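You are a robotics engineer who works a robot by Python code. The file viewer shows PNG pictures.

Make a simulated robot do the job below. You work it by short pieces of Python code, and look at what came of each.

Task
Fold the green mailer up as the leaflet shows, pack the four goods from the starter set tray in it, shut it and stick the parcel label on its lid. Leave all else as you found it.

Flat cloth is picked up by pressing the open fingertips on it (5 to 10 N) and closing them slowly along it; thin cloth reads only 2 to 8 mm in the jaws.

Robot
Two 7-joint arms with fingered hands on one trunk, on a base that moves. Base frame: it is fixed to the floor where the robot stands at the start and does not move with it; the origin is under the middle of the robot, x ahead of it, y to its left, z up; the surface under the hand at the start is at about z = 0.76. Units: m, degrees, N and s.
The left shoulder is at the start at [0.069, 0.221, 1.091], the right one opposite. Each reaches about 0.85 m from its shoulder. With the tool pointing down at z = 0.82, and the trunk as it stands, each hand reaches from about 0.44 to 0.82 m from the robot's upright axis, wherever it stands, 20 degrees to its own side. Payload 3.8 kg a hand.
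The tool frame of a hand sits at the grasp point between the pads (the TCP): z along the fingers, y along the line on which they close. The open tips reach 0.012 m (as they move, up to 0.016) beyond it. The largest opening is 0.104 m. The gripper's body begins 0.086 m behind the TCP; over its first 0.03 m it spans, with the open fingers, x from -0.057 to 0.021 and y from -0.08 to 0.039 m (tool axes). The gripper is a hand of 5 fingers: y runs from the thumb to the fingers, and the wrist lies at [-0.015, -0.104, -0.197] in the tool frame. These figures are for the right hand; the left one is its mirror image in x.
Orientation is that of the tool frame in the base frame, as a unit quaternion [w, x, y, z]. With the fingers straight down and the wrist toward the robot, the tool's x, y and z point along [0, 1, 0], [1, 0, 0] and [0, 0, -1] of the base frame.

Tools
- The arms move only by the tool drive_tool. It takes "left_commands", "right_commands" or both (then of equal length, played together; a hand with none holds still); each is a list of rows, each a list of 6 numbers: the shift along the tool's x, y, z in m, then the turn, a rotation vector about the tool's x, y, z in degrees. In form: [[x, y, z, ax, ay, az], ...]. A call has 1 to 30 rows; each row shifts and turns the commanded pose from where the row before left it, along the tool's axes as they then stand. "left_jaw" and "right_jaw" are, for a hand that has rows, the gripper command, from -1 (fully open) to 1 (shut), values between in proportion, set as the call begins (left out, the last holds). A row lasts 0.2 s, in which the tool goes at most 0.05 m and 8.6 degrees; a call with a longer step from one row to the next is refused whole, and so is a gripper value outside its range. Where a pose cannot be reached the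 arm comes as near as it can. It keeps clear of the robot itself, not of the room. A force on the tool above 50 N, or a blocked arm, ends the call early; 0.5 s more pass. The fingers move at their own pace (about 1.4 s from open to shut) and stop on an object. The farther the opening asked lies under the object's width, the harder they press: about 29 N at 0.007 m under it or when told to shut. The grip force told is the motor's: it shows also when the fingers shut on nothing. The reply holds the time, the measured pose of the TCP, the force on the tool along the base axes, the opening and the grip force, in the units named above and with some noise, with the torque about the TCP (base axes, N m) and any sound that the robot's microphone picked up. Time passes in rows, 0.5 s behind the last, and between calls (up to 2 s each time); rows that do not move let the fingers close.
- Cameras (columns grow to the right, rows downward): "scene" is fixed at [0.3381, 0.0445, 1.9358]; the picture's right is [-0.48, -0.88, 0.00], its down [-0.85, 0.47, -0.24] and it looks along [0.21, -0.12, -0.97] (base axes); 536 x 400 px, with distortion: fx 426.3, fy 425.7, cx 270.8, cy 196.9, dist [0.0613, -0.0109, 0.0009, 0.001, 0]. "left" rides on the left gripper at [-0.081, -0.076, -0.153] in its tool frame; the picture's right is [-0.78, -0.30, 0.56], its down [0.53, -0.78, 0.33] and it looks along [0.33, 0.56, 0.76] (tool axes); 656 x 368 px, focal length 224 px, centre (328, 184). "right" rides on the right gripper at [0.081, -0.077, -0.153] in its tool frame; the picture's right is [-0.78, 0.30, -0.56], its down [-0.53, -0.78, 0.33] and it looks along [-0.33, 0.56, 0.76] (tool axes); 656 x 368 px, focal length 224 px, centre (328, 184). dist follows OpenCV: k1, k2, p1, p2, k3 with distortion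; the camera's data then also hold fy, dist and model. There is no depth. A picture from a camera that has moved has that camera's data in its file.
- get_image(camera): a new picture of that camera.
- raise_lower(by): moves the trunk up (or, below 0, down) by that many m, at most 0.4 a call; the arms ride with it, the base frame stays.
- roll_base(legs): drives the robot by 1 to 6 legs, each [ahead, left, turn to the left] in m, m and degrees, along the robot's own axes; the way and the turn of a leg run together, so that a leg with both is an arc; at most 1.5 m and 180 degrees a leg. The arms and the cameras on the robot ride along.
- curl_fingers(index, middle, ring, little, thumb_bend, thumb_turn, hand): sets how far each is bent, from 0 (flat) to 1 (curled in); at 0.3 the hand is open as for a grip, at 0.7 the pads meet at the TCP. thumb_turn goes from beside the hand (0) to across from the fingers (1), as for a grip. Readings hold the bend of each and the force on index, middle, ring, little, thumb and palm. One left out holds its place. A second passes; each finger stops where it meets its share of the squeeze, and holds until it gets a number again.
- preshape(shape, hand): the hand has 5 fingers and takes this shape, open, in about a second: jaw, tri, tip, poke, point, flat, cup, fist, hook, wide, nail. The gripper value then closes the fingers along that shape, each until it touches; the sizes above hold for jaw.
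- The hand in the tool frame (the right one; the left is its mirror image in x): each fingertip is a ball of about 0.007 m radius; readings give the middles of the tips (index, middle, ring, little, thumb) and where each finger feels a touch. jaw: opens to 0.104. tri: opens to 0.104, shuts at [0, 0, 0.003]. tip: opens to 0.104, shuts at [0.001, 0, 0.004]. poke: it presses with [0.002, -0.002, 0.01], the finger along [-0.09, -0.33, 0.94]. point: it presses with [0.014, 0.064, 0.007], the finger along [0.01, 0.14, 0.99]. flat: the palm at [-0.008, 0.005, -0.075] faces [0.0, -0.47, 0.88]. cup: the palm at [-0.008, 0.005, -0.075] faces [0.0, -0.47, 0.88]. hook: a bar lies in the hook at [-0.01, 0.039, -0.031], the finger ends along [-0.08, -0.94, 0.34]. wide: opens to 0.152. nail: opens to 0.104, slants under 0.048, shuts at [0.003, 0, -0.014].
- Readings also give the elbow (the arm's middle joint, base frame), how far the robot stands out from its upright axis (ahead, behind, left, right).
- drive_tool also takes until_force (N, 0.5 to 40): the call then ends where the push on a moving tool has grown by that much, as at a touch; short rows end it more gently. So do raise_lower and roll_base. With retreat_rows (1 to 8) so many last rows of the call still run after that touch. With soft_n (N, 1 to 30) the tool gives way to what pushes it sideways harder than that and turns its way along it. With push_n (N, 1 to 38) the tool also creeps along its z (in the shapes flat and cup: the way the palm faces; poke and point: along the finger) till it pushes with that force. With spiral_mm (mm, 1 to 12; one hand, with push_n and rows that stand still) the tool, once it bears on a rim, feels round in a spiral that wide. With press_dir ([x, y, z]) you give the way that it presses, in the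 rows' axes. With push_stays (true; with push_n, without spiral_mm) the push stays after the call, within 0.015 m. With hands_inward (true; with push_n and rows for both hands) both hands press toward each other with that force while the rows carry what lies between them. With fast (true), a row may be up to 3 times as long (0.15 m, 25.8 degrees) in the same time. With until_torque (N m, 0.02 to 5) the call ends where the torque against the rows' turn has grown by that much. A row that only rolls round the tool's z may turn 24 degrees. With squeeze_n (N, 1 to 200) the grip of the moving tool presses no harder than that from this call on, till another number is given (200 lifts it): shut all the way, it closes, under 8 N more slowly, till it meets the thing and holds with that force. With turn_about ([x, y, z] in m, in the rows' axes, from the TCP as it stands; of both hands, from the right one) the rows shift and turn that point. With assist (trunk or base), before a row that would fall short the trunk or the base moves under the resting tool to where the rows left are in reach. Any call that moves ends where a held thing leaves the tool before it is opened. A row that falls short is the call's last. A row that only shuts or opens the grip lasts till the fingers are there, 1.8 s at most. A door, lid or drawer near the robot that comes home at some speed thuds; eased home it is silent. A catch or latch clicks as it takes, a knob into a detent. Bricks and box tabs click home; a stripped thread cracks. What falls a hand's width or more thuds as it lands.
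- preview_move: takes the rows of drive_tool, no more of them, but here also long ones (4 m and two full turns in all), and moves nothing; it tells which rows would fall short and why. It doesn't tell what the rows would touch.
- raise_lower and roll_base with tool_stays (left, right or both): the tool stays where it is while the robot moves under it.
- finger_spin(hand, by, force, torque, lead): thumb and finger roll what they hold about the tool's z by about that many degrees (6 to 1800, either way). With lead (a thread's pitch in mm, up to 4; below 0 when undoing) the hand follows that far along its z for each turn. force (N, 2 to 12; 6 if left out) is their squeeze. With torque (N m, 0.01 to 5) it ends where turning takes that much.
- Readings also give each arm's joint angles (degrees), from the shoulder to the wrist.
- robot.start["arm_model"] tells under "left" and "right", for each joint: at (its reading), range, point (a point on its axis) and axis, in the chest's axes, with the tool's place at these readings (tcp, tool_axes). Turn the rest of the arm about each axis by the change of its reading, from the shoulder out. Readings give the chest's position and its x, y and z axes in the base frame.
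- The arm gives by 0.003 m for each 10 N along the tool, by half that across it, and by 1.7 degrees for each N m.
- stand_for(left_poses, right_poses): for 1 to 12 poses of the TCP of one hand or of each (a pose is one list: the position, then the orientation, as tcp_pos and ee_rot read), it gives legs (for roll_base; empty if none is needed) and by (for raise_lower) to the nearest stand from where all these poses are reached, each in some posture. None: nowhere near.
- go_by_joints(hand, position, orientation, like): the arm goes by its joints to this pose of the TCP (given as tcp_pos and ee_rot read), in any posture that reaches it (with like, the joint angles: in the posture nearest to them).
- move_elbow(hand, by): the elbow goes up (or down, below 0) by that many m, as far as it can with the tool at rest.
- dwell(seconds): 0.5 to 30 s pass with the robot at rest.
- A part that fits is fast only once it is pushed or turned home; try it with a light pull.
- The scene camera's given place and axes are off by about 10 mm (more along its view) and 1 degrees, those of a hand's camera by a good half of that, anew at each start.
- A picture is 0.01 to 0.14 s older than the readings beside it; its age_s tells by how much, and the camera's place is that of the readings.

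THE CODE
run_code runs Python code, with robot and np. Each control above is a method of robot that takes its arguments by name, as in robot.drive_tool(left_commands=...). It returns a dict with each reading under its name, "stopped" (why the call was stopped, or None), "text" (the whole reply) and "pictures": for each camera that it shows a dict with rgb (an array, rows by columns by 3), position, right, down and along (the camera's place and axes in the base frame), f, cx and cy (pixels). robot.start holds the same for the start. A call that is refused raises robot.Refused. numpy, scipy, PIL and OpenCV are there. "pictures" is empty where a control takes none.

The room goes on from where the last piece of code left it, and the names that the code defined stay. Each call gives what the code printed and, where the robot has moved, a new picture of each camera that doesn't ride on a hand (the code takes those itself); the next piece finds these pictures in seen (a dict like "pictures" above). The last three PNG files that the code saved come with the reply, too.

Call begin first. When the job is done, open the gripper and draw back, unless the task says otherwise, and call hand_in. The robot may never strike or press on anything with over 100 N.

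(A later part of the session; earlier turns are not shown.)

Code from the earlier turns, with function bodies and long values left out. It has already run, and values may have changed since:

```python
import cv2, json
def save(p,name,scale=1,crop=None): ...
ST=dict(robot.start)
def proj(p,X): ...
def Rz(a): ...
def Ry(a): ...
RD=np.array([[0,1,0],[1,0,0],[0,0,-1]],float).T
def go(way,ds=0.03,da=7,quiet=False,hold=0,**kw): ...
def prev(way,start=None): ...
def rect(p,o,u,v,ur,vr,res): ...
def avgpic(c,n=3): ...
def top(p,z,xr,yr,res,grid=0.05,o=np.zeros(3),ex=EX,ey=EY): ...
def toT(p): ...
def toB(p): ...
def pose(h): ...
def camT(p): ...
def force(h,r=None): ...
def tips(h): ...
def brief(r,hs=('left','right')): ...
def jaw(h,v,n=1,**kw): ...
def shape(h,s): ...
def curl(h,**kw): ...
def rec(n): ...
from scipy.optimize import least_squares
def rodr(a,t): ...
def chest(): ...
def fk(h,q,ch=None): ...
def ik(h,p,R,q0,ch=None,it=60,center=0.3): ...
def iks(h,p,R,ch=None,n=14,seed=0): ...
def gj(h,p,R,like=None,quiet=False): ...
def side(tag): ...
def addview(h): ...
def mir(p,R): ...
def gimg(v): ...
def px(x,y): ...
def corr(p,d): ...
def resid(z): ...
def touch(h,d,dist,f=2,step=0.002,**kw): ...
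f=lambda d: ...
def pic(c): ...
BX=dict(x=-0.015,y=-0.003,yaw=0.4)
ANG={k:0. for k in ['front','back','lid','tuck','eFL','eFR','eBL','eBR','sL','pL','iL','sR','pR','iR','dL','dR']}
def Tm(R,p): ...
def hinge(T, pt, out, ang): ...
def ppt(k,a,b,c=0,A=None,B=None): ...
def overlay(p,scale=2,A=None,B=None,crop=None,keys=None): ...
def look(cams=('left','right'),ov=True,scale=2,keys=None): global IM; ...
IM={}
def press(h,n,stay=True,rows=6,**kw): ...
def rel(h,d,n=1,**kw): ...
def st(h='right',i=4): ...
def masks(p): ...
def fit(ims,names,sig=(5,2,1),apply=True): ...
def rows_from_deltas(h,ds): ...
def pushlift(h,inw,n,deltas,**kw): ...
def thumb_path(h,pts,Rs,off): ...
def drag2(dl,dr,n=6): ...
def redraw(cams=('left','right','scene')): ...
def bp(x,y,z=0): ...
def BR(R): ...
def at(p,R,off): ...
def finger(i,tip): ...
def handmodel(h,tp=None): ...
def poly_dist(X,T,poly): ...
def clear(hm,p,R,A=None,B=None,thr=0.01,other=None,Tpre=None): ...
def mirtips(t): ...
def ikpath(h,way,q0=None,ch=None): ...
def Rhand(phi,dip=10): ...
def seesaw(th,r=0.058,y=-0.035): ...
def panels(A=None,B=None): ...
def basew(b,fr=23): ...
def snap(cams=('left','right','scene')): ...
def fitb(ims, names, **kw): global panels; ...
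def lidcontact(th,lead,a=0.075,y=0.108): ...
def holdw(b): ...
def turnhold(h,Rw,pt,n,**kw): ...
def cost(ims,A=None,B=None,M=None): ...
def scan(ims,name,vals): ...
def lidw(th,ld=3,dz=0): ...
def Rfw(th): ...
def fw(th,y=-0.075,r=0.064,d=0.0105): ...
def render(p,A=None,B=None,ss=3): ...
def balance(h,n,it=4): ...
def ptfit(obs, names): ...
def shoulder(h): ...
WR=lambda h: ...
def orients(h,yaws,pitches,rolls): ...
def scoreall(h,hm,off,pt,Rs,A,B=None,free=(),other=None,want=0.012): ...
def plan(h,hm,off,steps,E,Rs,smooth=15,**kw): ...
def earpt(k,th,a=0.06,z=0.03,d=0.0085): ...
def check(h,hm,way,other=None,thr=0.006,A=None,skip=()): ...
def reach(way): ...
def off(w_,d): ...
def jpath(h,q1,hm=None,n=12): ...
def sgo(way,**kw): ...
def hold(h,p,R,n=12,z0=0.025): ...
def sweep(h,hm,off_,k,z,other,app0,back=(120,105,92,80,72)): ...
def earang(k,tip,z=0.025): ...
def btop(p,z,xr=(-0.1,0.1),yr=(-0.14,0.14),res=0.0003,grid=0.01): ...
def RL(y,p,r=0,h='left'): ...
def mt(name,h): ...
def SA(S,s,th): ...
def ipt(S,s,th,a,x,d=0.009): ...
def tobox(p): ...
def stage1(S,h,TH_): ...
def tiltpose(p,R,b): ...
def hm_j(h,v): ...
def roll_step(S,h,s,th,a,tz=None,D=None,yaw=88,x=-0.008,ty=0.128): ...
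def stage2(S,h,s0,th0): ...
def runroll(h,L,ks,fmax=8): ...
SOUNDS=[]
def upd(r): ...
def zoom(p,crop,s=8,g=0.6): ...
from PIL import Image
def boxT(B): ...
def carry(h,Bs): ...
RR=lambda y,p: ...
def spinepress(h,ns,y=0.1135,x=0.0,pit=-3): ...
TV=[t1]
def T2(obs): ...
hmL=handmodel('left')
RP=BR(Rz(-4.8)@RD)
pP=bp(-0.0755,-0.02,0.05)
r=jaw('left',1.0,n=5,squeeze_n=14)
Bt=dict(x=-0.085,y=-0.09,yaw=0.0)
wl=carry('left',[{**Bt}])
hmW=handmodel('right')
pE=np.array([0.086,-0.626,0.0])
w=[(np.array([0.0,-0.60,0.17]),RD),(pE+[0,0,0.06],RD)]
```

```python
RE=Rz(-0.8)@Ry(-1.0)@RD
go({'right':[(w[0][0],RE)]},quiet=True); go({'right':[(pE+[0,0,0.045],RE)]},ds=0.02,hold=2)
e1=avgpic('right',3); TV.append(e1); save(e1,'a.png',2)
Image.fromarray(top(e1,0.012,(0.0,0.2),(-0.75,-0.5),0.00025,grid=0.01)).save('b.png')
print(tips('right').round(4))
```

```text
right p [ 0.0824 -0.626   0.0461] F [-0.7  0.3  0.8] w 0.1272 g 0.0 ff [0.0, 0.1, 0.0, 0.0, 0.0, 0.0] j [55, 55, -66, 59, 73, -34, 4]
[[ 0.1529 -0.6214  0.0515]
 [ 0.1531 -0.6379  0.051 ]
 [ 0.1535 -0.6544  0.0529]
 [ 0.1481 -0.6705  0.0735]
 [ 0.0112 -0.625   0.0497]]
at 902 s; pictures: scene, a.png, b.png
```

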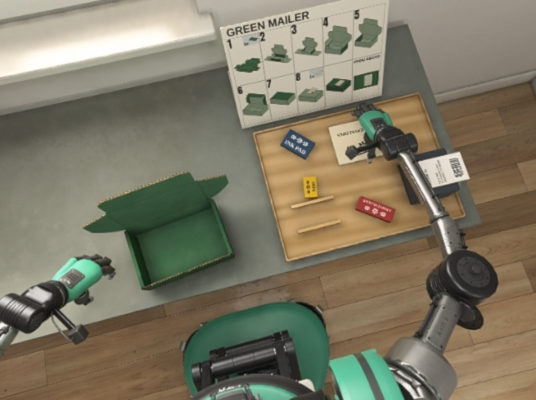

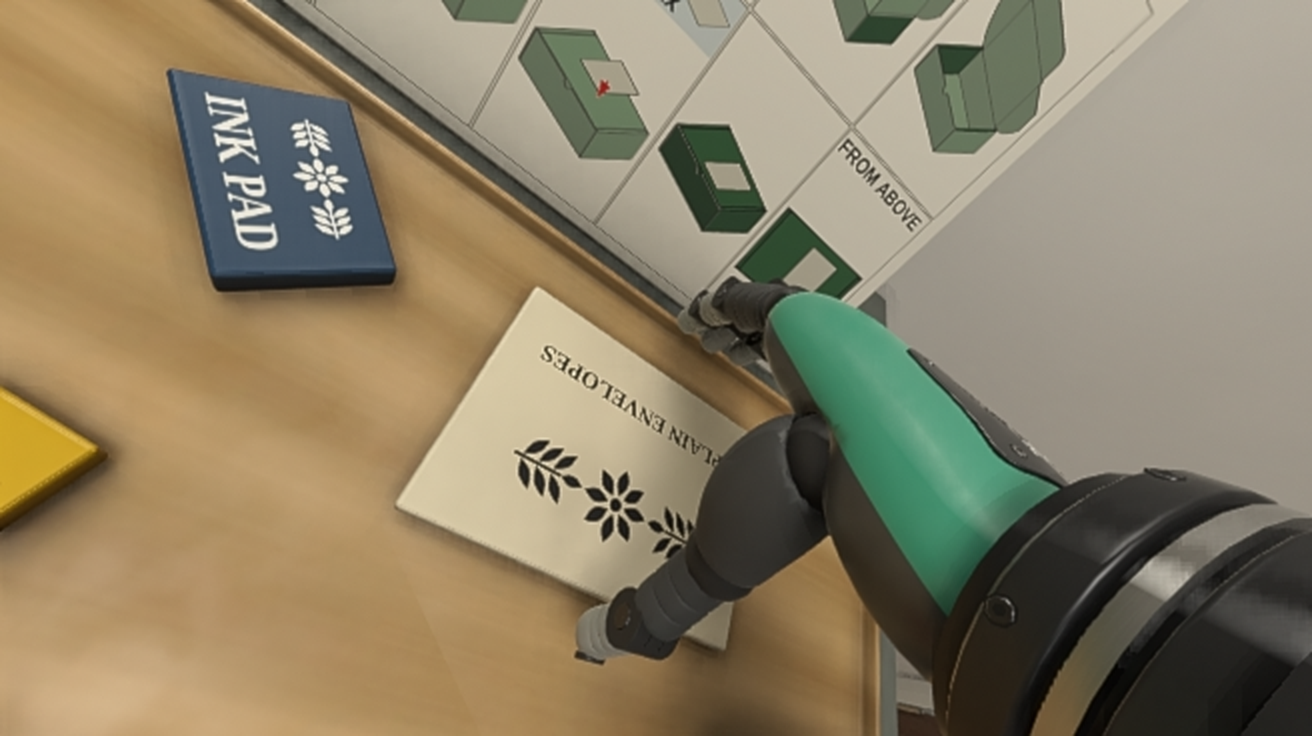

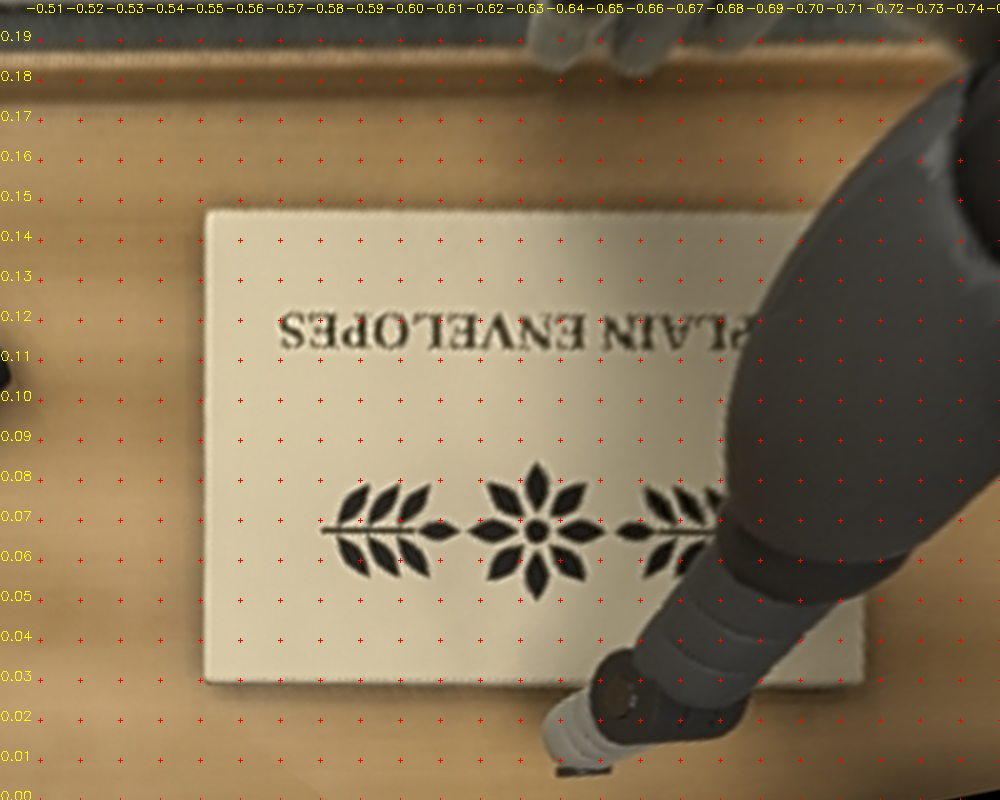

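```python
pE=np.array([0.0868,-0.628,0.0]); RE=Rz(-0.5)@Ry(-1.0)@RD
go({'right':[(pE+[0,0,0.028],RE)]},ds=0.008,hold=2)
e=pE[:2]-pose('right')[0][:2]
if np.linalg.norm(e)>0.0012: go({'right':[(pE+[0,0,0.028],RE)]},ds=0.008,hold=2)
r=touch('right',[0,0,-1],0.024,2,0.001); st('right'); print(tips('right').round(4))
e2=avgpic('right',2); save(e2,'a.png',2)
```

```text
right p [ 0.0909 -0.6276  0.0259] F [-0.5 -0.9  0.5] w 0.1272 g 0.1 ff [0.0, 0.0, 0.1, 0.0, 0.0, 0.1] j [54, 51, -65, 53, 76, -32, -2]
right p [ 0.0848 -0.6271  0.0287] F [-0.3 -0.4  0.8] w 0.1272 g 0.0 ff [0.0, 0.1, 0.0, 0.0, 0.0, 0.1] j [54, 53, -64, 54, 77, -33, -1]
right tip [ 0.0149 -0.6296  0.0132] F [0.2 0.6 0.8] ff [0.0, 0.1, 0.0, 0.1, 0.5, 0.0] touch [None, None, None, None, [-0.0002, -0.0719, 0.0016]] stopped in row 23 (right hand): the force on the tool changed by as much as was asked; the commanded pose now lies on the row's line, as far along as the tool got
[[ 0.1574 -0.6246  0.014 ]
 [ 0.1566 -0.6413  0.0141]
 [ 0.1583 -0.6575  0.0151]
 [ 0.1531 -0.6739  0.0372]
 [ 0.0149 -0.6296  0.0132]]
at 909 s; pictures: scene, a.png
```

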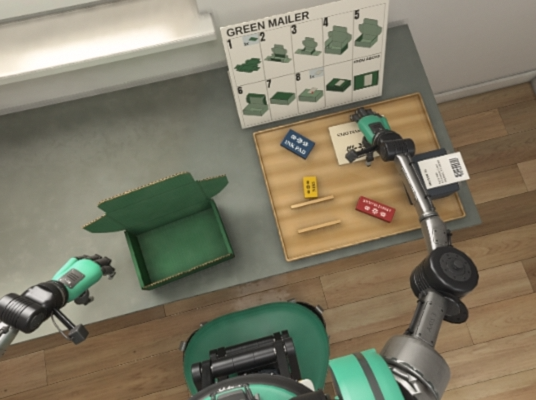

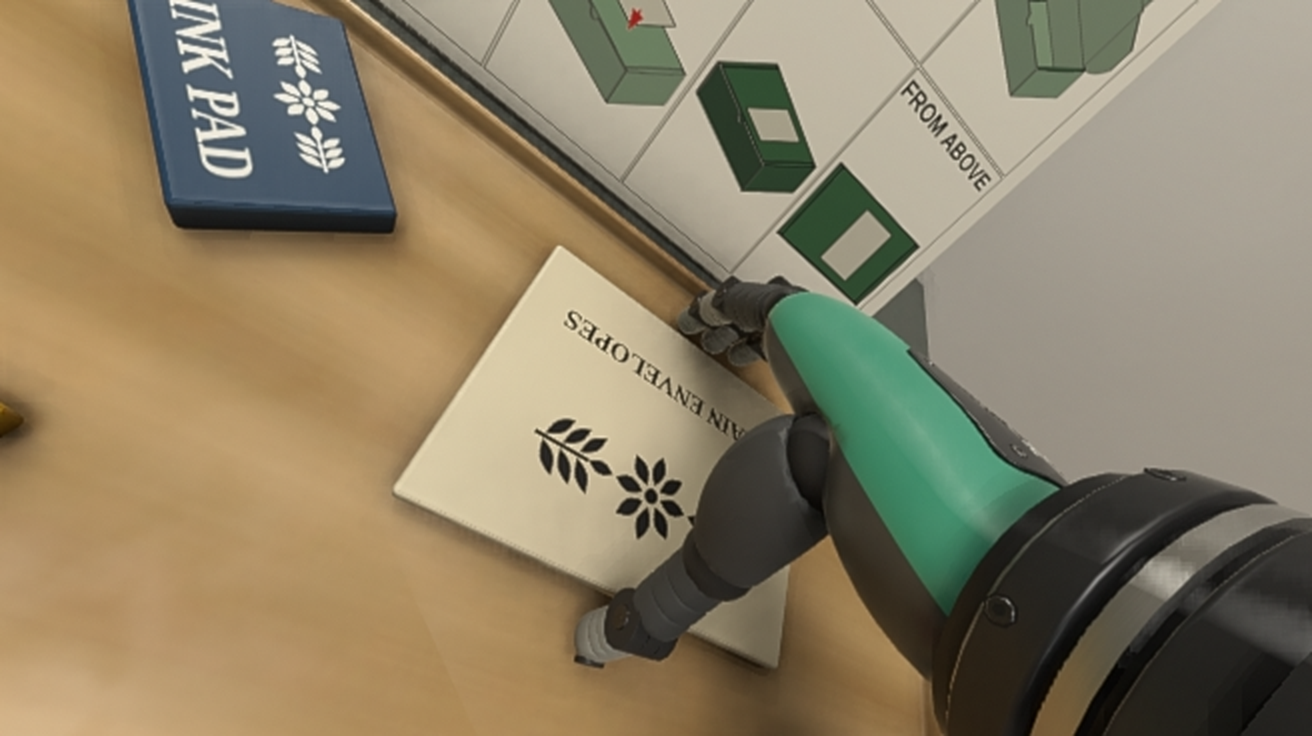

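```python
r=upd(robot.drive_tool(right_commands=[[0]*6]*8,right_jaw=1.0,squeeze_n=10,push_n=2.5)); brief(r,['right']); print(tips('right').round(4),ST['right_touch'])
r=rel('right',[0,0,0.015],6); brief(r,['right']); print(ST['right_touch'])
e2=avgpic('right',2); save(e2,'a.png',2)
```

```text
right p [ 0.0873 -0.6284  0.0137] F [-0.1  0.9  4.1] w 0.1128 g 9.9 ff [6.1, 5.4, 0.0, 0.0, 8.1, 0.0] j [53, 50, -64, 50, 78, -30, -4]
[[ 0.1481 -0.6229  0.0128]
 [ 0.1488 -0.6398  0.012 ]
 [ 0.1504 -0.6558  0.018 ]
 [ 0.1382 -0.6703  0.0318]
 [ 0.0207 -0.6277  0.0142]] [[0.0059, 0.0559, 0.0013], [-0.0095, 0.0632, 0.008], None, None, [0.0007, -0.0611, -0.0032]]
right p [ 0.0859 -0.6286  0.0268] F [ 0.3  0.2 -0.4] w 0.1096 g 10.6 ff [9.0, 3.5, 0.0, 0.0, 13.5, 0.0] j [53, 52, -64, 54, 76, -32, -2]
[[0.0063, 0.0568, 0.0039], [-0.0111, 0.0561, 0.0033], None, None, [0.0008, -0.061, -0.0029]]
at 914 s; pictures: scene, a.png
```

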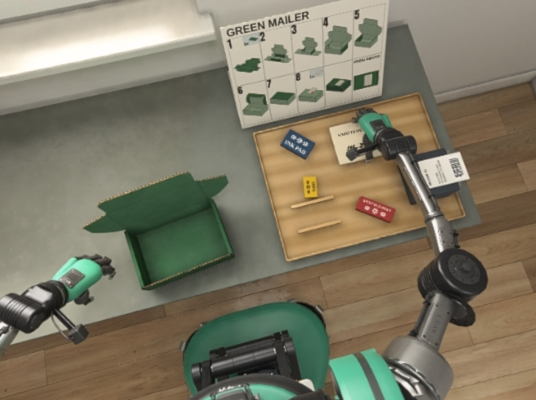

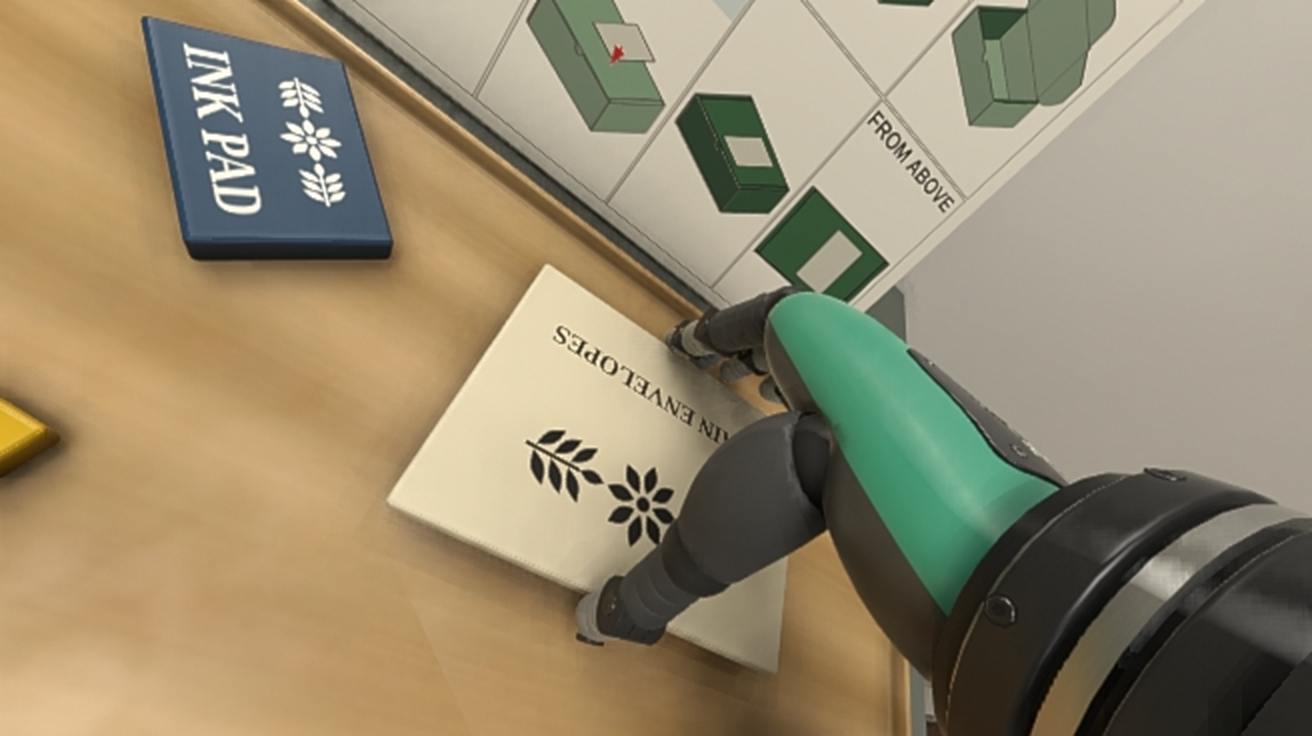

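```python
for i in range(3):
    r=upd(robot.dwell(seconds=1.5)); print(ST['right_width'],ST['right_finger forces'],ST['right_touch'],np.array(ST['right_fingertips'])[[0,1,4]].tolist())
e3=avgpic('right',2)
Image.fromarray(np.hstack([zoom(a,(180,120,420,350),3,1) for a in (e2,e3)])).save('a.png')
```

```text
0.1087 [8.3, 3.2, 0.0, 0.0, 12.4, 0.0] [[0.0056, 0.0553, 0.0042], [-0.0107, 0.0553, 0.0032], None, None, [0.001, -0.0622, -0.002]] [[0.0064, 0.0585, 0.0021], [-0.0109, 0.06, 0.0029], [0.0009, -0.0661, -0.0022]]
0.1087 [8.2, 3.2, 0.0, 0.0, 12.3, 0.1] [[0.0065, 0.0542, 0.0041], [-0.0107, 0.0553, 0.0032], None, None, [-0.0004, -0.0617, -0.0026]] [[0.0064, 0.0585, 0.0021], [-0.0109, 0.06, 0.0029], [0.0009, -0.0661, -0.0022]]
0.1089 [7.9, 3.3, 0.1, 0.0, 11.7, 0.1] [[0.0056, 0.055, 0.0038], [-0.011, 0.0552, 0.0036], None, None, [0.001, -0.0611, -0.0017]] [[0.0064, 0.0585, 0.0021], [-0.0108, 0.0604, 0.005], [0.0009, -0.0661, -0.0022]]
at 918 s; pictures: scene, a.png
```

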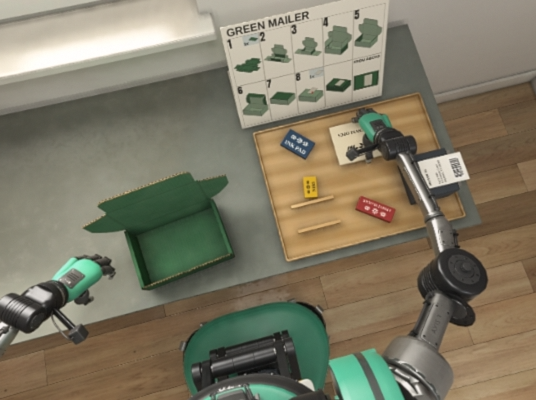

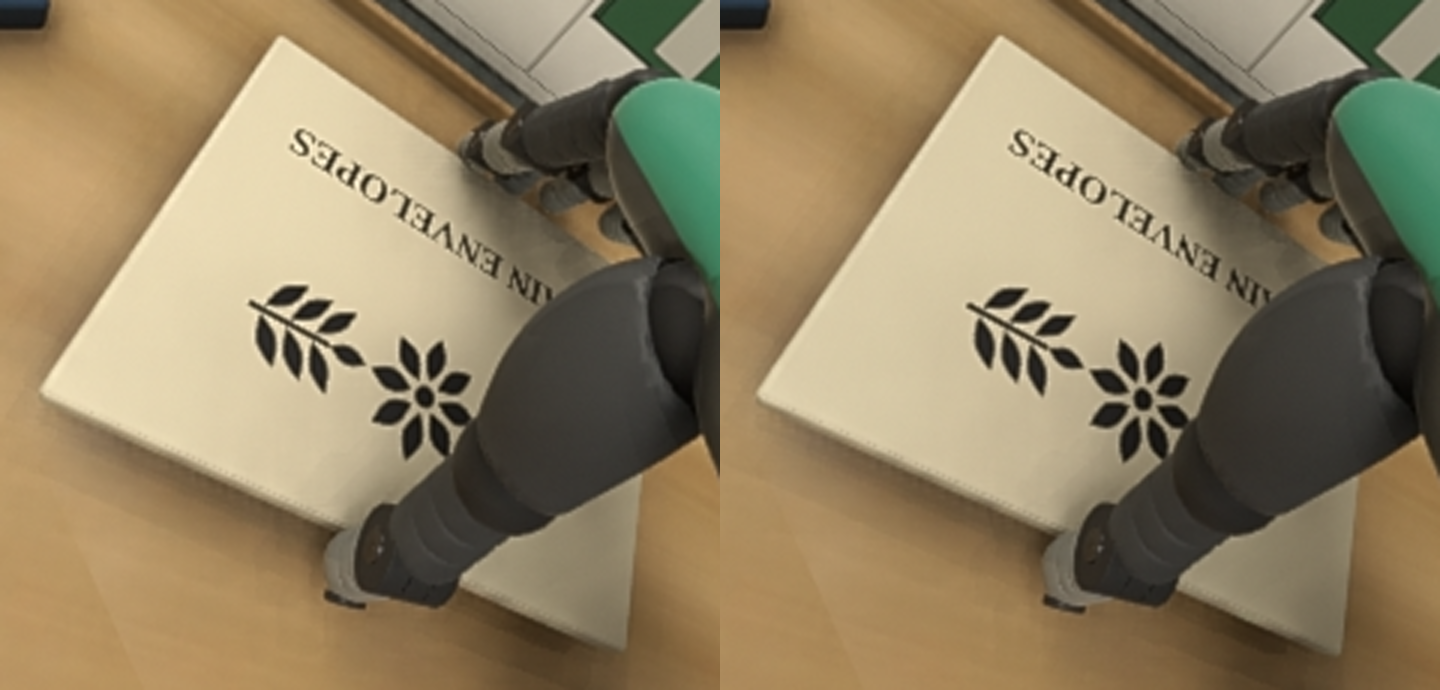

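```python
def withobj(hm,c,half,n=(9,7),Rl=np.eye(3)):
    P=[c+Rl@np.array([a*(half[0]-.002),b*(half[1]-.002),cz*max(half[2]-.002,0)]) for a in np.linspace(-1,1,n[0]) for b in np.linspace(-1,1,n[1]) for cz in(-1,1)]
    return (np.vstack([hm[0],P]),np.r_[hm[1],np.full(len(P),.002)],np.r_[hm[2],['obj']*len(P)])
hmE=withobj(handmodel('right'),np.array([-0.003,-0.003,0.005]),(0.081,0.057,0.004))
for t in (0,-4,-8,-12):
  for dx in (0.002,0.005):
    R=BR(Ry(t)@RD); out=[]
    for z in (0.02,0.04,0.06,0.08,0.11):
        c=clear(hmE,bp(dx,0.003,z),R,thr=0.02); out.append((min([a[0] for a in c if a[1]=='front']+[20]),min([a[0] for a in c if a[1] in('back','lid')]+[20])))
    print(t,dx,out)
```

```text
0 0.002 [(4, 6), (3, 7), (3, 8), (5, 9), (20, 11)]
0 0.005 [(7, 3), (6, 4), (6, 5), (8, 6), (20, 8)]
-4 0.002 [(4, 6), (3, 7), (3, 8), (3, 9), (20, 11)]
-4 0.005 [(7, 3), (6, 4), (6, 5), (6, 6), (20, 8)]
-8 0.002 [(4, 7), (4, 8), (3, 9), (3, 10), (20, 12)]
-8 0.005 [(7, 4), (7, 5), (6, 6), (6, 7), (20, 9)]
-12 0.002 [(4, 8), (4, 9), (3, 10), (3, 11), (17, 13)]
-12 0.005 [(7, 5), (7, 6), (6, 7), (6, 8), (19, 10)]
at 918 s; pictures: none, as the robot has not moved
```

```python
Rb=BR(Ry(-1)@RD)
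w=[(np.array([0.075,-0.628,0.055]),RE),(np.array([-0.05,-0.40,0.058]),Rz(4)@RE),(bp(-0.02,-0.26,0.11),Rb),(bp(-0.02,0.003,0.11),Rb),(bp(0.002,0.003,0.105),Rb)]
print(check('right',hmE,w[2:],oth:=(handmodel('left'),*pose('left'))),reach({'right':w}))
r=go({'right':w[:1]},ds=0.007,quiet=True)
r=go({'right':w[1:]},ds=0.018,da=3,hold=2); print(ST['right_touch'])
snap(); redraw()
```

```text
seg 0 {('obst', 1): -6, ('obst', 2): -2}
False True
right p [-0.0887 -0.2578  0.1093] F [ 0.4 -0.4  0.3] w 0.0945 g 0.2 ff [0.0, 0.0, 0.1, 0.1, 0.0, 0.1] j [46, 46, -69, 123, 21, -76, 66]
STOPPED: stopped in row 7 (right hand): the held thing left the tool; the commanded pose is now the measured one
stopped in row 7 (right hand): the held thing left the tool; the commanded pose is now the measured one
None
at 929 s; pictures: scene, left.png, right.png, scene.png
```

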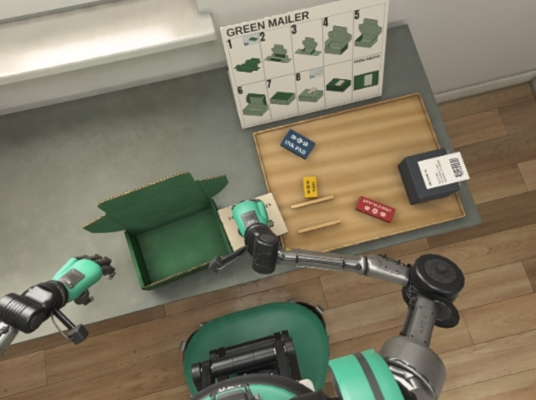

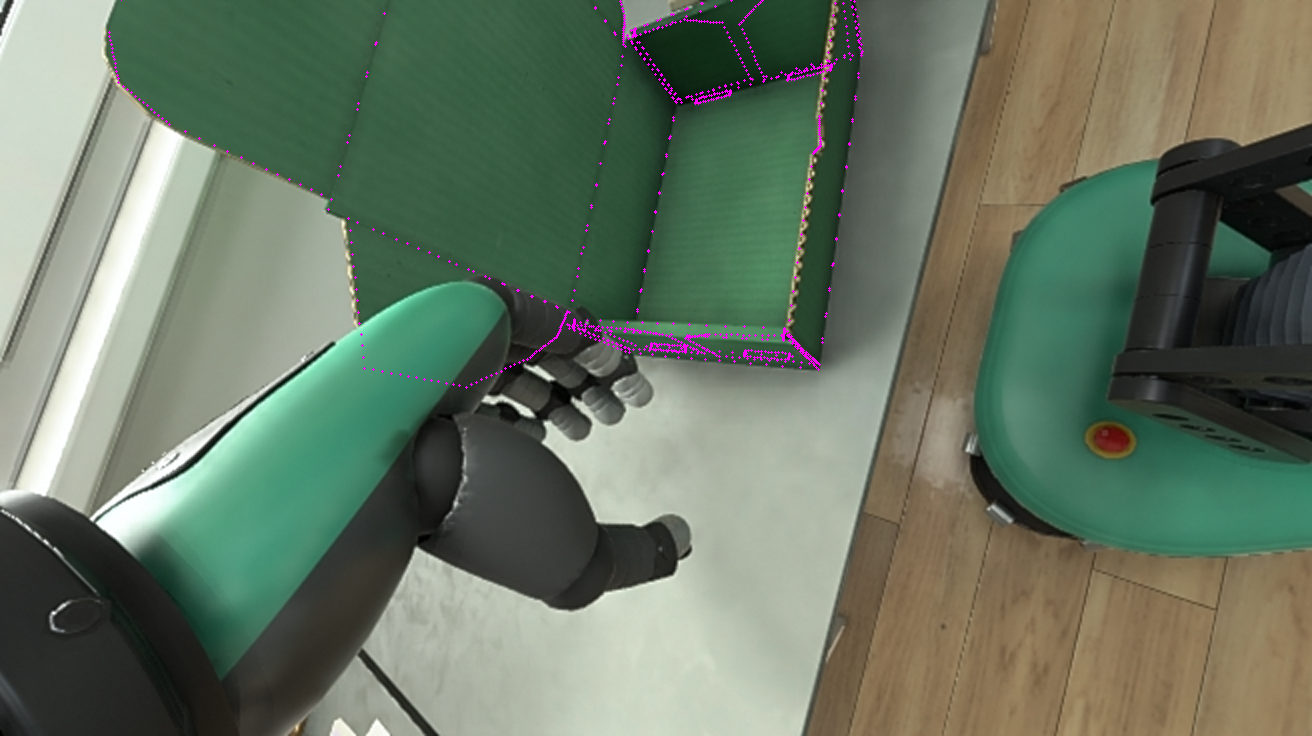

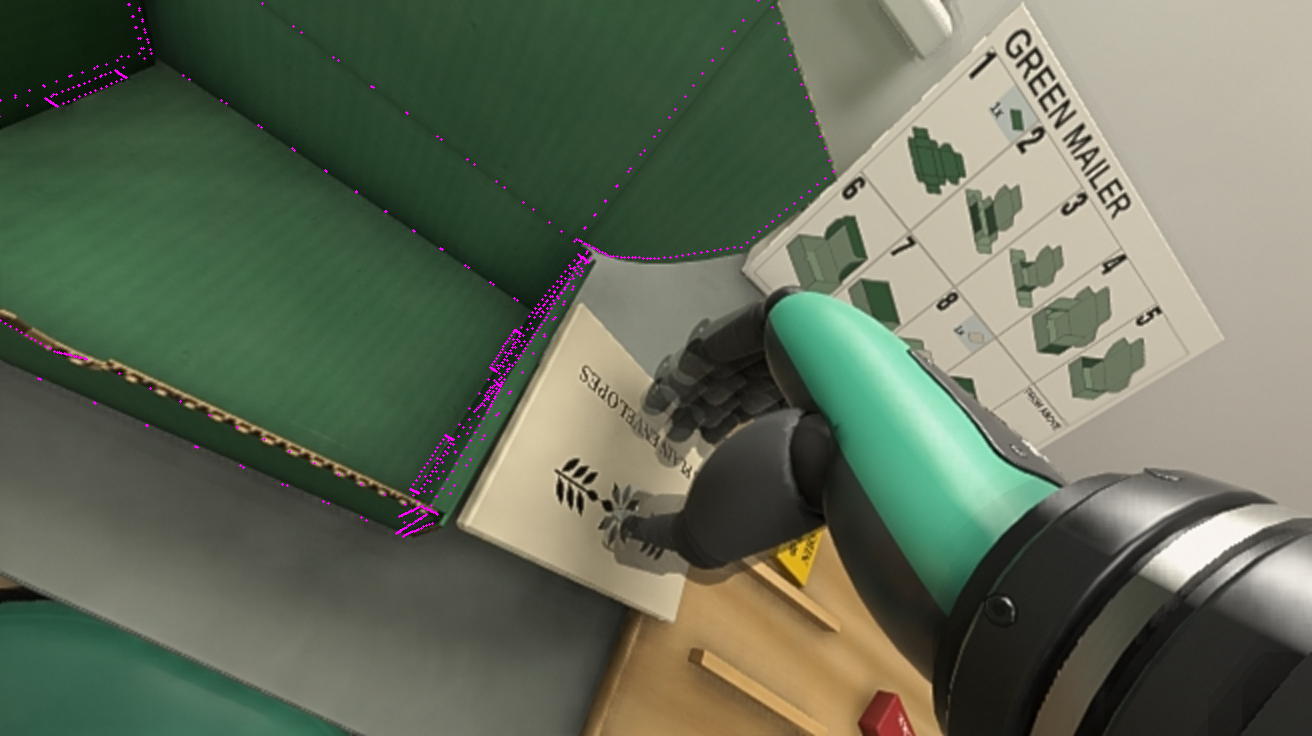

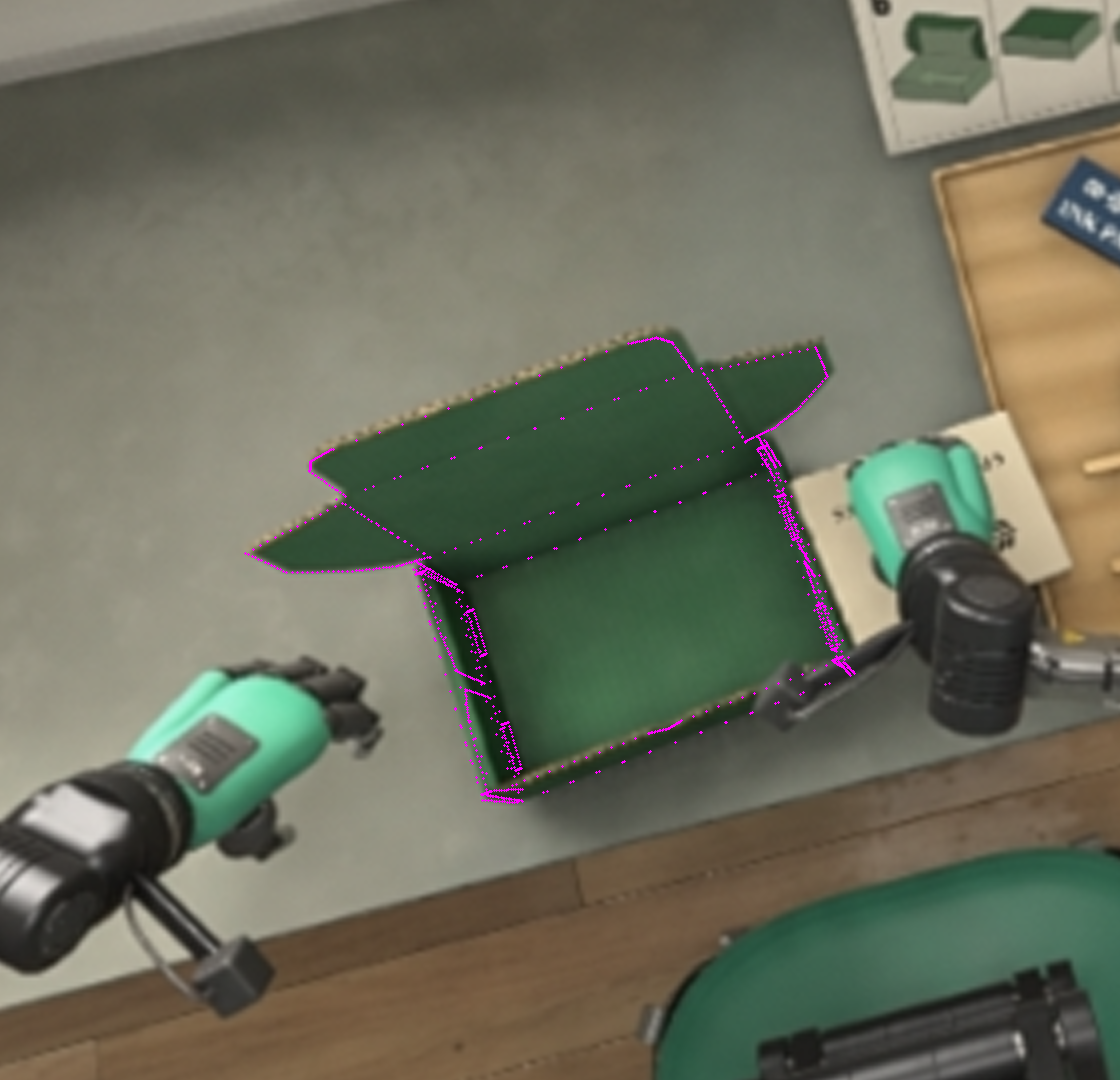

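```python
print(SOUNDS[-2:])
jaw('right',-0.2,n=3,squeeze_n=200)
V=[avgpic('right',3)]
sgo({'right':[(np.array([-0.16,-0.36,0.14]),Rz(10)@Ry(-5)@RD)]},quiet=True,hold=2); V.append(avgpic('right',3))
sgo({'right':[(np.array([-0.27,-0.36,0.09]),Rz(5)@Ry(-25)@RD)]},quiet=True,hold=2); V.append(avgpic('right',3))
for i,p in enumerate(V): save(p,'v%d.png'%i,2)
```

```text
[(810.9, 'heard', 'click, click'), (818.5, 'heard', 'click, click')]
right hand would fall short: row 1 (row 1: joint 4 at its end (1 is at the shoulder); short by 0.12 m and 21.0 degrees; the last pose is in reach with the trunk moved by 0.05 m; with assist the robot looks for a place from which the rows are in reach)
right fingertips at the last pose, as now bent (base frame): [[0.378, -0.046, 0.871], [0.374, -0.063, 0.87], [0.371, -0.079, 0.874], [0.36, -0.093, 0.888], [0.281, -0.036, 0.826]]
Traceback (most recent call last):
  File "code139", line 6, in <module>
    sgo({'right':[(np.array([-0.27,-0.36,0.09]),Rz(5)@Ry(-25)@RD)]},quiet=True,hold=2); V.append(avgpic('right',3))
    ~~~^^^^^^^^^^^^^^^^^^^^^^^^^^^^^^^^^^^^^^^^^^^^^^^^^^^^^^^^^^^^^^^^^^^^^^^^^^^^^^^
  File "code73", line 4, in sgo
    assert reach(way),'not in reach'
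           ~~~~~^^^^^
AssertionError: not in reach
at 932 s; pictures: scene
```

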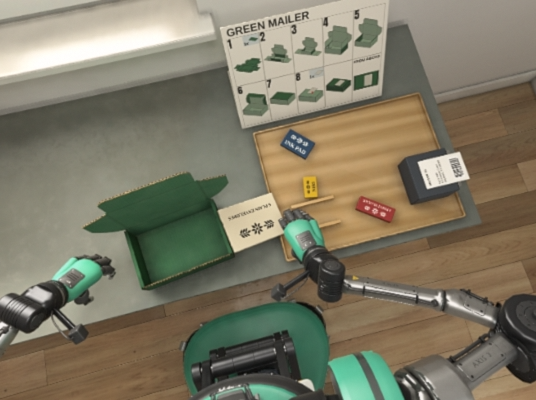

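```python
V.append(avgpic('scene',3))
for i,p in enumerate(V[:2]): save(p,'v%d.png'%i,2)
save(V[2],'v2.png',8,(200,175,310,270))
```

```text
at 932 s; pictures: v0.png, v1.png, v2.png
```

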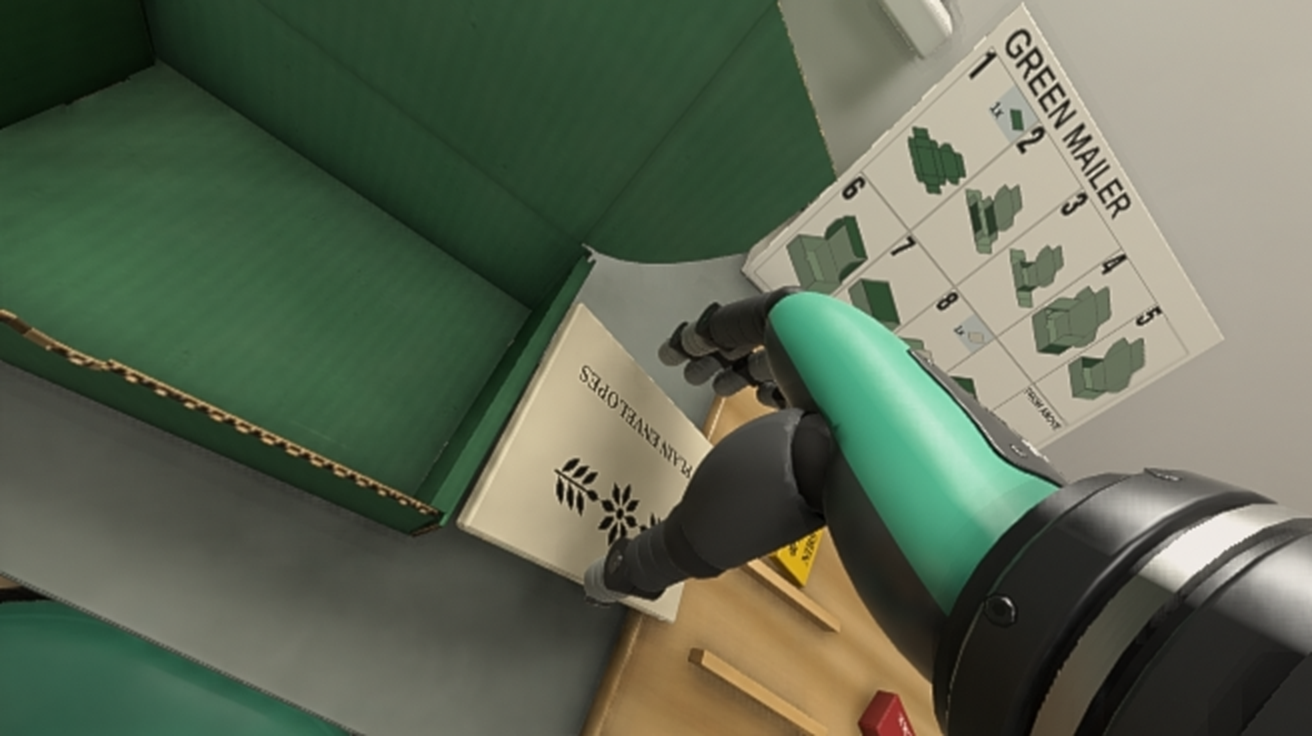

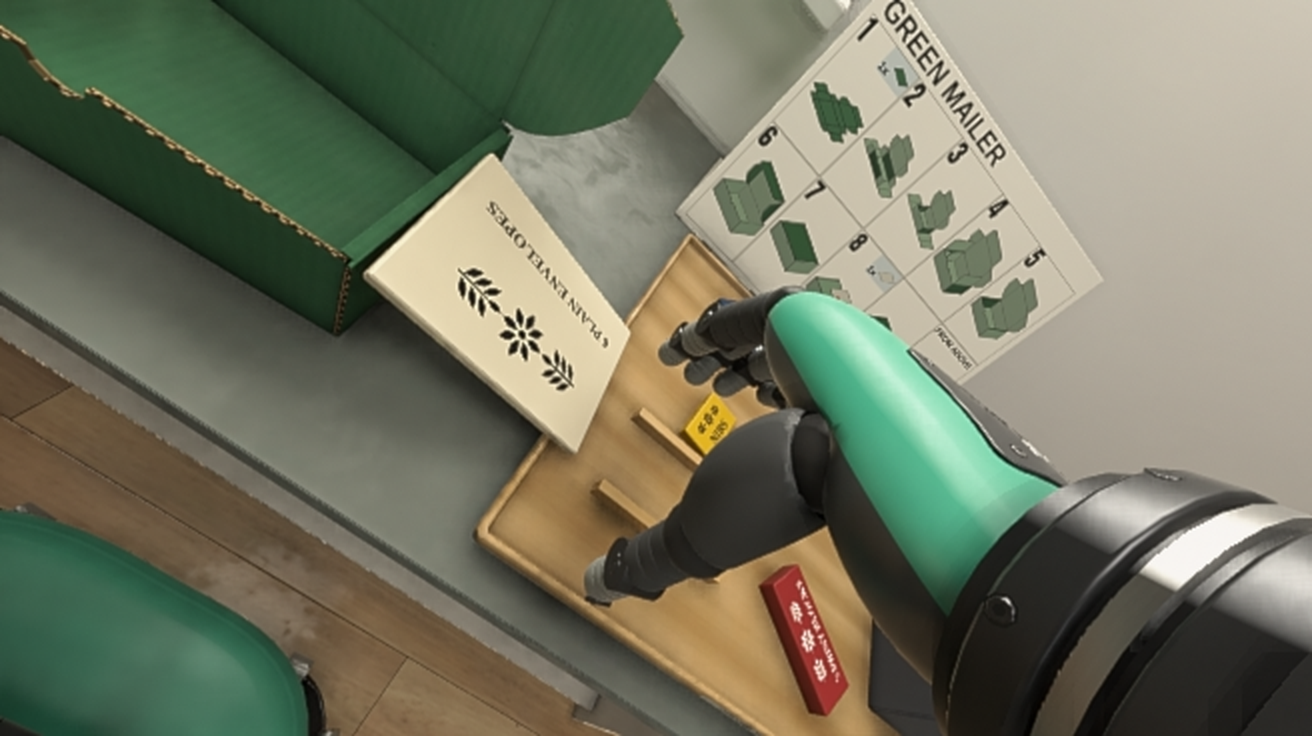

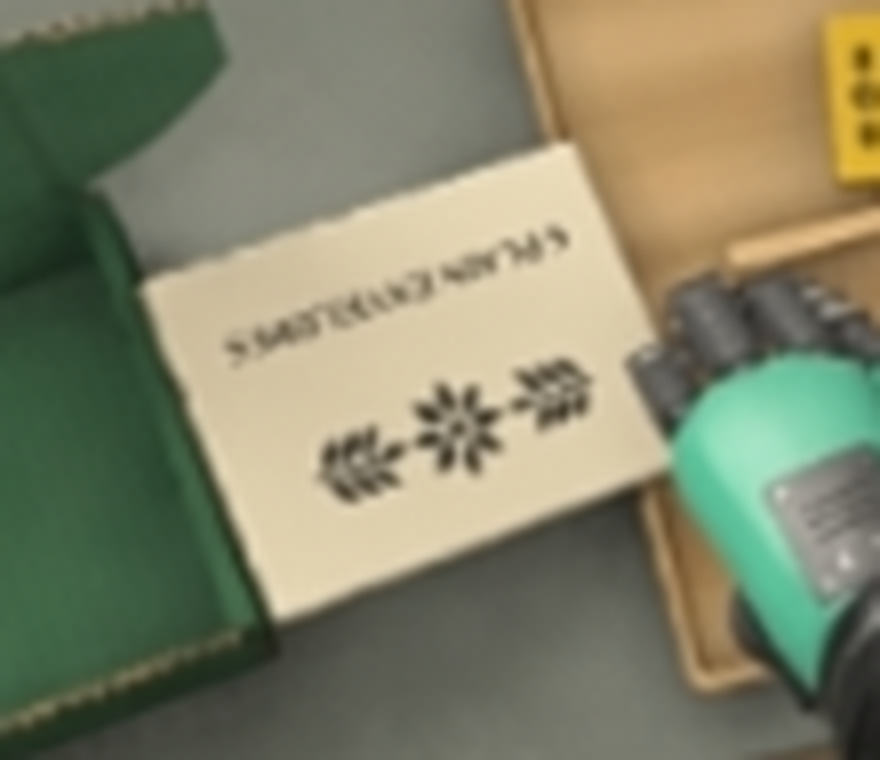

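```python
from scipy.spatial.transform import Rotation as Rot
def n2(u,v): return ((u+.5)/2-.5,(v+.5)/2-.5)
def s8(u,v): return ((u+.5)/8-.5+200,(v+.5)/8-.5+175)
obs=[(V[0],(1,1),n2(582,305)),(V[0],(-1,1),n2(466,524)),(V[0],(-1,-1),n2(677,617)),(V[1],(1,1),n2(495,156)),(V[1],(-1,1),n2(371,274)),(V[1],(-1,-1),n2(578,447)),(V[1],(1,-1),n2(631,330)),(V[2],(1,1),s8(142,285)),(V[2],(-1,1),s8(280,618)),(V[2],(1,-1),s8(570,142))]
def rs(x):
    R=Rot.from_rotvec(x[3:6]).as_matrix()
    return np.concatenate([proj(p,(x[:3]+R@np.array([a*0.0565,b*0.0805,0]))[None])[0]-uv for p,(a,b),uv in obs])
s=least_squares(rs,[-0.07,-0.28,0.045,0.3,0,0.1]); cE=s.x[:3]; RP_=Rot.from_rotvec(s.x[3:6]).as_matrix()
print(cE.round(4),Rot.from_matrix(RP_).as_euler('ZYX',degrees=True).round(1),s.fun.round(1))
for a in(-1,1):
    for b in(-1,1): X=cE+RP_@np.array([a*.057,b*.081,0]); print(a,b,X.round(4),tobox(X).round(4))
```

```text
[-0.0737 -0.2791  0.0495] [ 9.4 -5.2 21.7] [-0.2 -0.2  0.2 -0.3 -0.7  0.3 -1.  -0.7  0.9  0.3 -0.   0.8  1.1  0.1  0.4  0.7 -0.3 -0.2 -0.4  0.3]
-1 -1 [-0.1147 -0.3622  0.0145] [-0.0612 -0.2795  0.0145]
-1 1 [-0.1447 -0.2146  0.074 ] [-0.0724 -0.1293  0.074 ]
1 -1 [-0.0027 -0.3437  0.0249] [ 0.0523 -0.2752  0.0249]
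1 1 [-0.0327 -0.196   0.0844] [ 0.0411 -0.125   0.0844]
at 932 s; pictures: none, as the robot has not moved
```

```python
jaw('right',-0.72,n=2); hmW=handmodel('right'); print(ST['right_width'])
Rg=RP_@RD; nE=RP_[:,2]
pg=cE+RP_@np.array([0,0.005,-0.009])
w=[(pg+nE*0.07,Rg),(pg+nE*0.03,Rg)]
print(check('right',hmW,w+[(pg,Rg)]),reach({'right':w+[(pg,Rg)]}))
go({'right':w[:1]},ds=0.02,da=5,quiet=True,hold=1); go({'right':w[1:]},ds=0.01,hold=2)
e1=avgpic('right',3); save(e1,'a.png',2)
im=rect(e1,cE,-RP_[:,1],RP_[:,0],(-0.11,0.11),(-0.09,0.09),0.00025).copy()
cv2.rectangle(im,(int((0.11-0.0805)/.00025),int((0.09-0.0565)/.00025)),(int((0.11+0.0805)/.00025),int((0.09+0.0565)/.00025)),(255,0,0),1)
Image.fromarray(im).save('b.png'); print(((tips('right')-cE)@RP_).round(4))
```

```text
0.1307
True True
right p [-0.0757 -0.282   0.0715] F [ 0.6 -0.2  0.9] w 0.1307 g 0.1 ff [0.0, 0.0, 0.0, 0.1, 0.0, 0.0] j [37, 59, -66, 116, 28, -36, 67]
[[ 0.0716  0.0119  0.0263]
 [ 0.0725 -0.0049  0.0261]
 [ 0.0736 -0.022   0.0295]
 [ 0.0685 -0.037   0.0498]
 [-0.0735  0.0054  0.0277]]
at 937 s; pictures: scene, a.png, b.png
```

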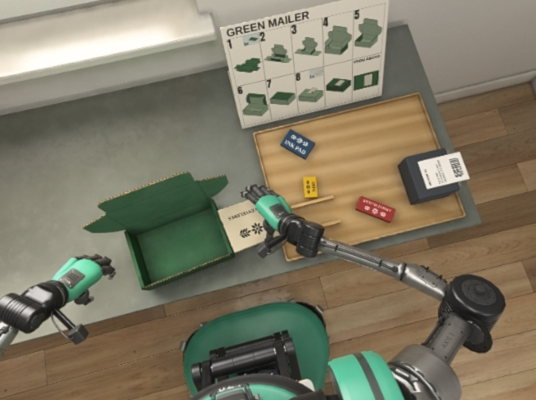

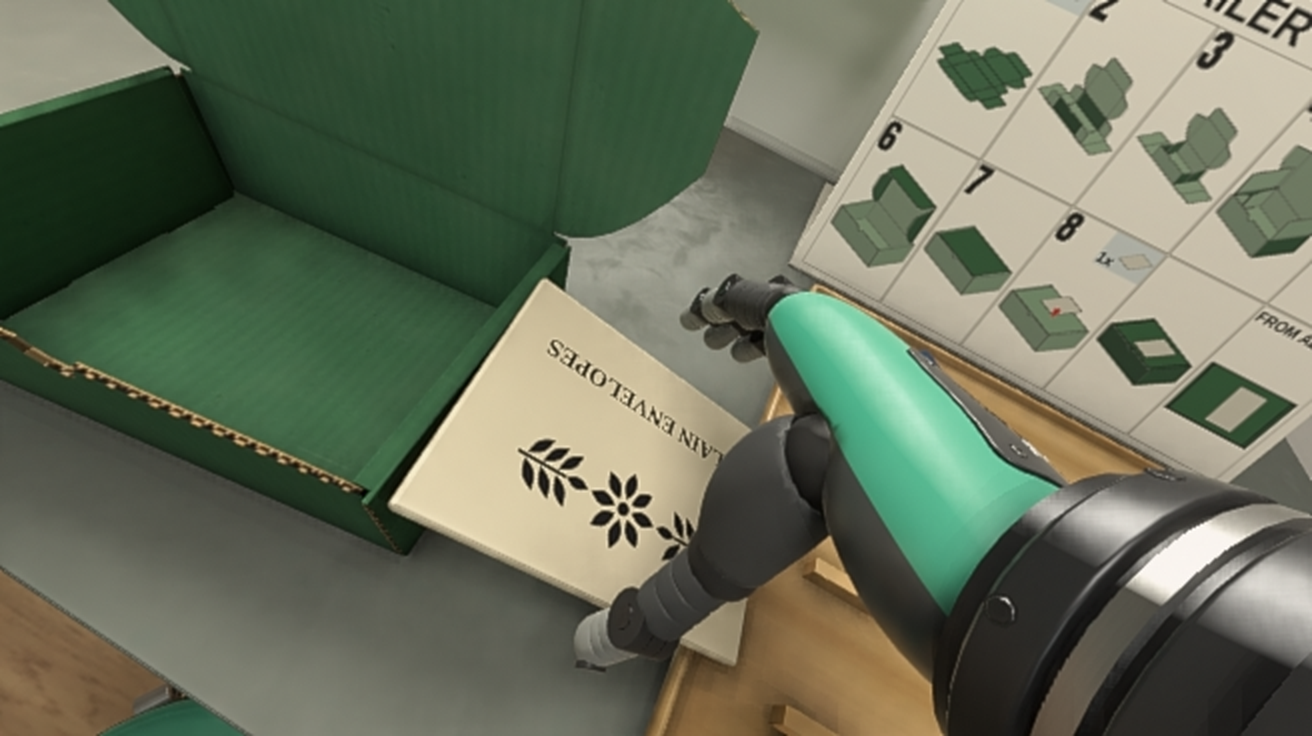

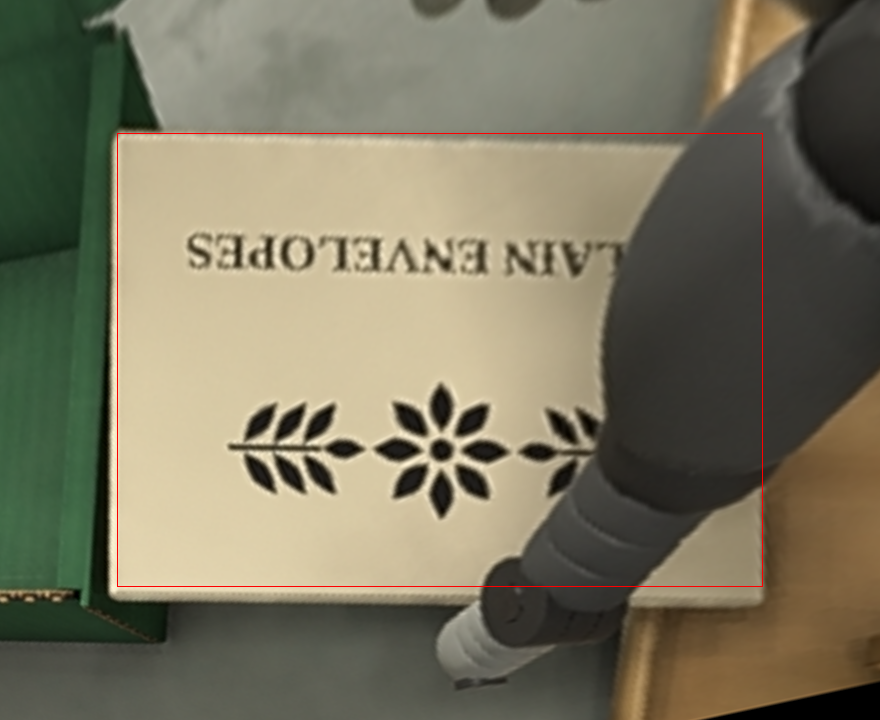

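```python
obs+= [(e1,(1,1),n2(545,280)),(e1,(-1,1),n2(392,499)),(e1,(-1,-1),n2(735,660))]*2
s=least_squares(rs,s.x); cE=s.x[:3]; RP_=Rot.from_rotvec(s.x[3:6]).as_matrix()
print(cE.round(4),Rot.from_matrix(RP_).as_euler('ZYX',degrees=True).round(1),s.fun.round(1))
Rg=RP_@Ry(-0.7)@RD; nE=RP_[:,2]
pg=cE+RP_@np.array([0.0005,0.005,-0.011])
r=go({'right':[(pg,Rg)]},ds=0.004,until_force=2.5); print(((tips('right')-cE)@RP_).round(4))
e1=pic('right'); save(e1,'a.png',2)
```

```text
[-0.075  -0.2789  0.0503] [ 9.1 -4.6 21.8] [-0.3 -0.2 -0.4 -0.2 -0.9  1.9 -1.2 -0.8  0.  -0.7 -0.6  1.5  0.7  0.8  0.4  0.8 -0.5  0.  -0.2  0.9 -0.4 -0.7  1.1  0.3  0.3 -0.6 -0.4 -0.7  1.1
  0.3  0.3 -0.6]
right p [-0.0752 -0.2701  0.0409] F [-0.2  0.6 -0.2] w 0.1307 g 0.2 ff [0.1, 0.1, 0.0, 0.1, 0.0, 0.1] j [34, 54, -66, 112, 22, -36, 69]
[[ 0.0724  0.01   -0.0062]
 [ 0.0731 -0.0068 -0.0064]
 [ 0.074  -0.0239 -0.0029]
 [ 0.0685 -0.0388  0.0173]
 [-0.0729  0.0048 -0.0069]]
at 939 s; pictures: scene, a.png
```

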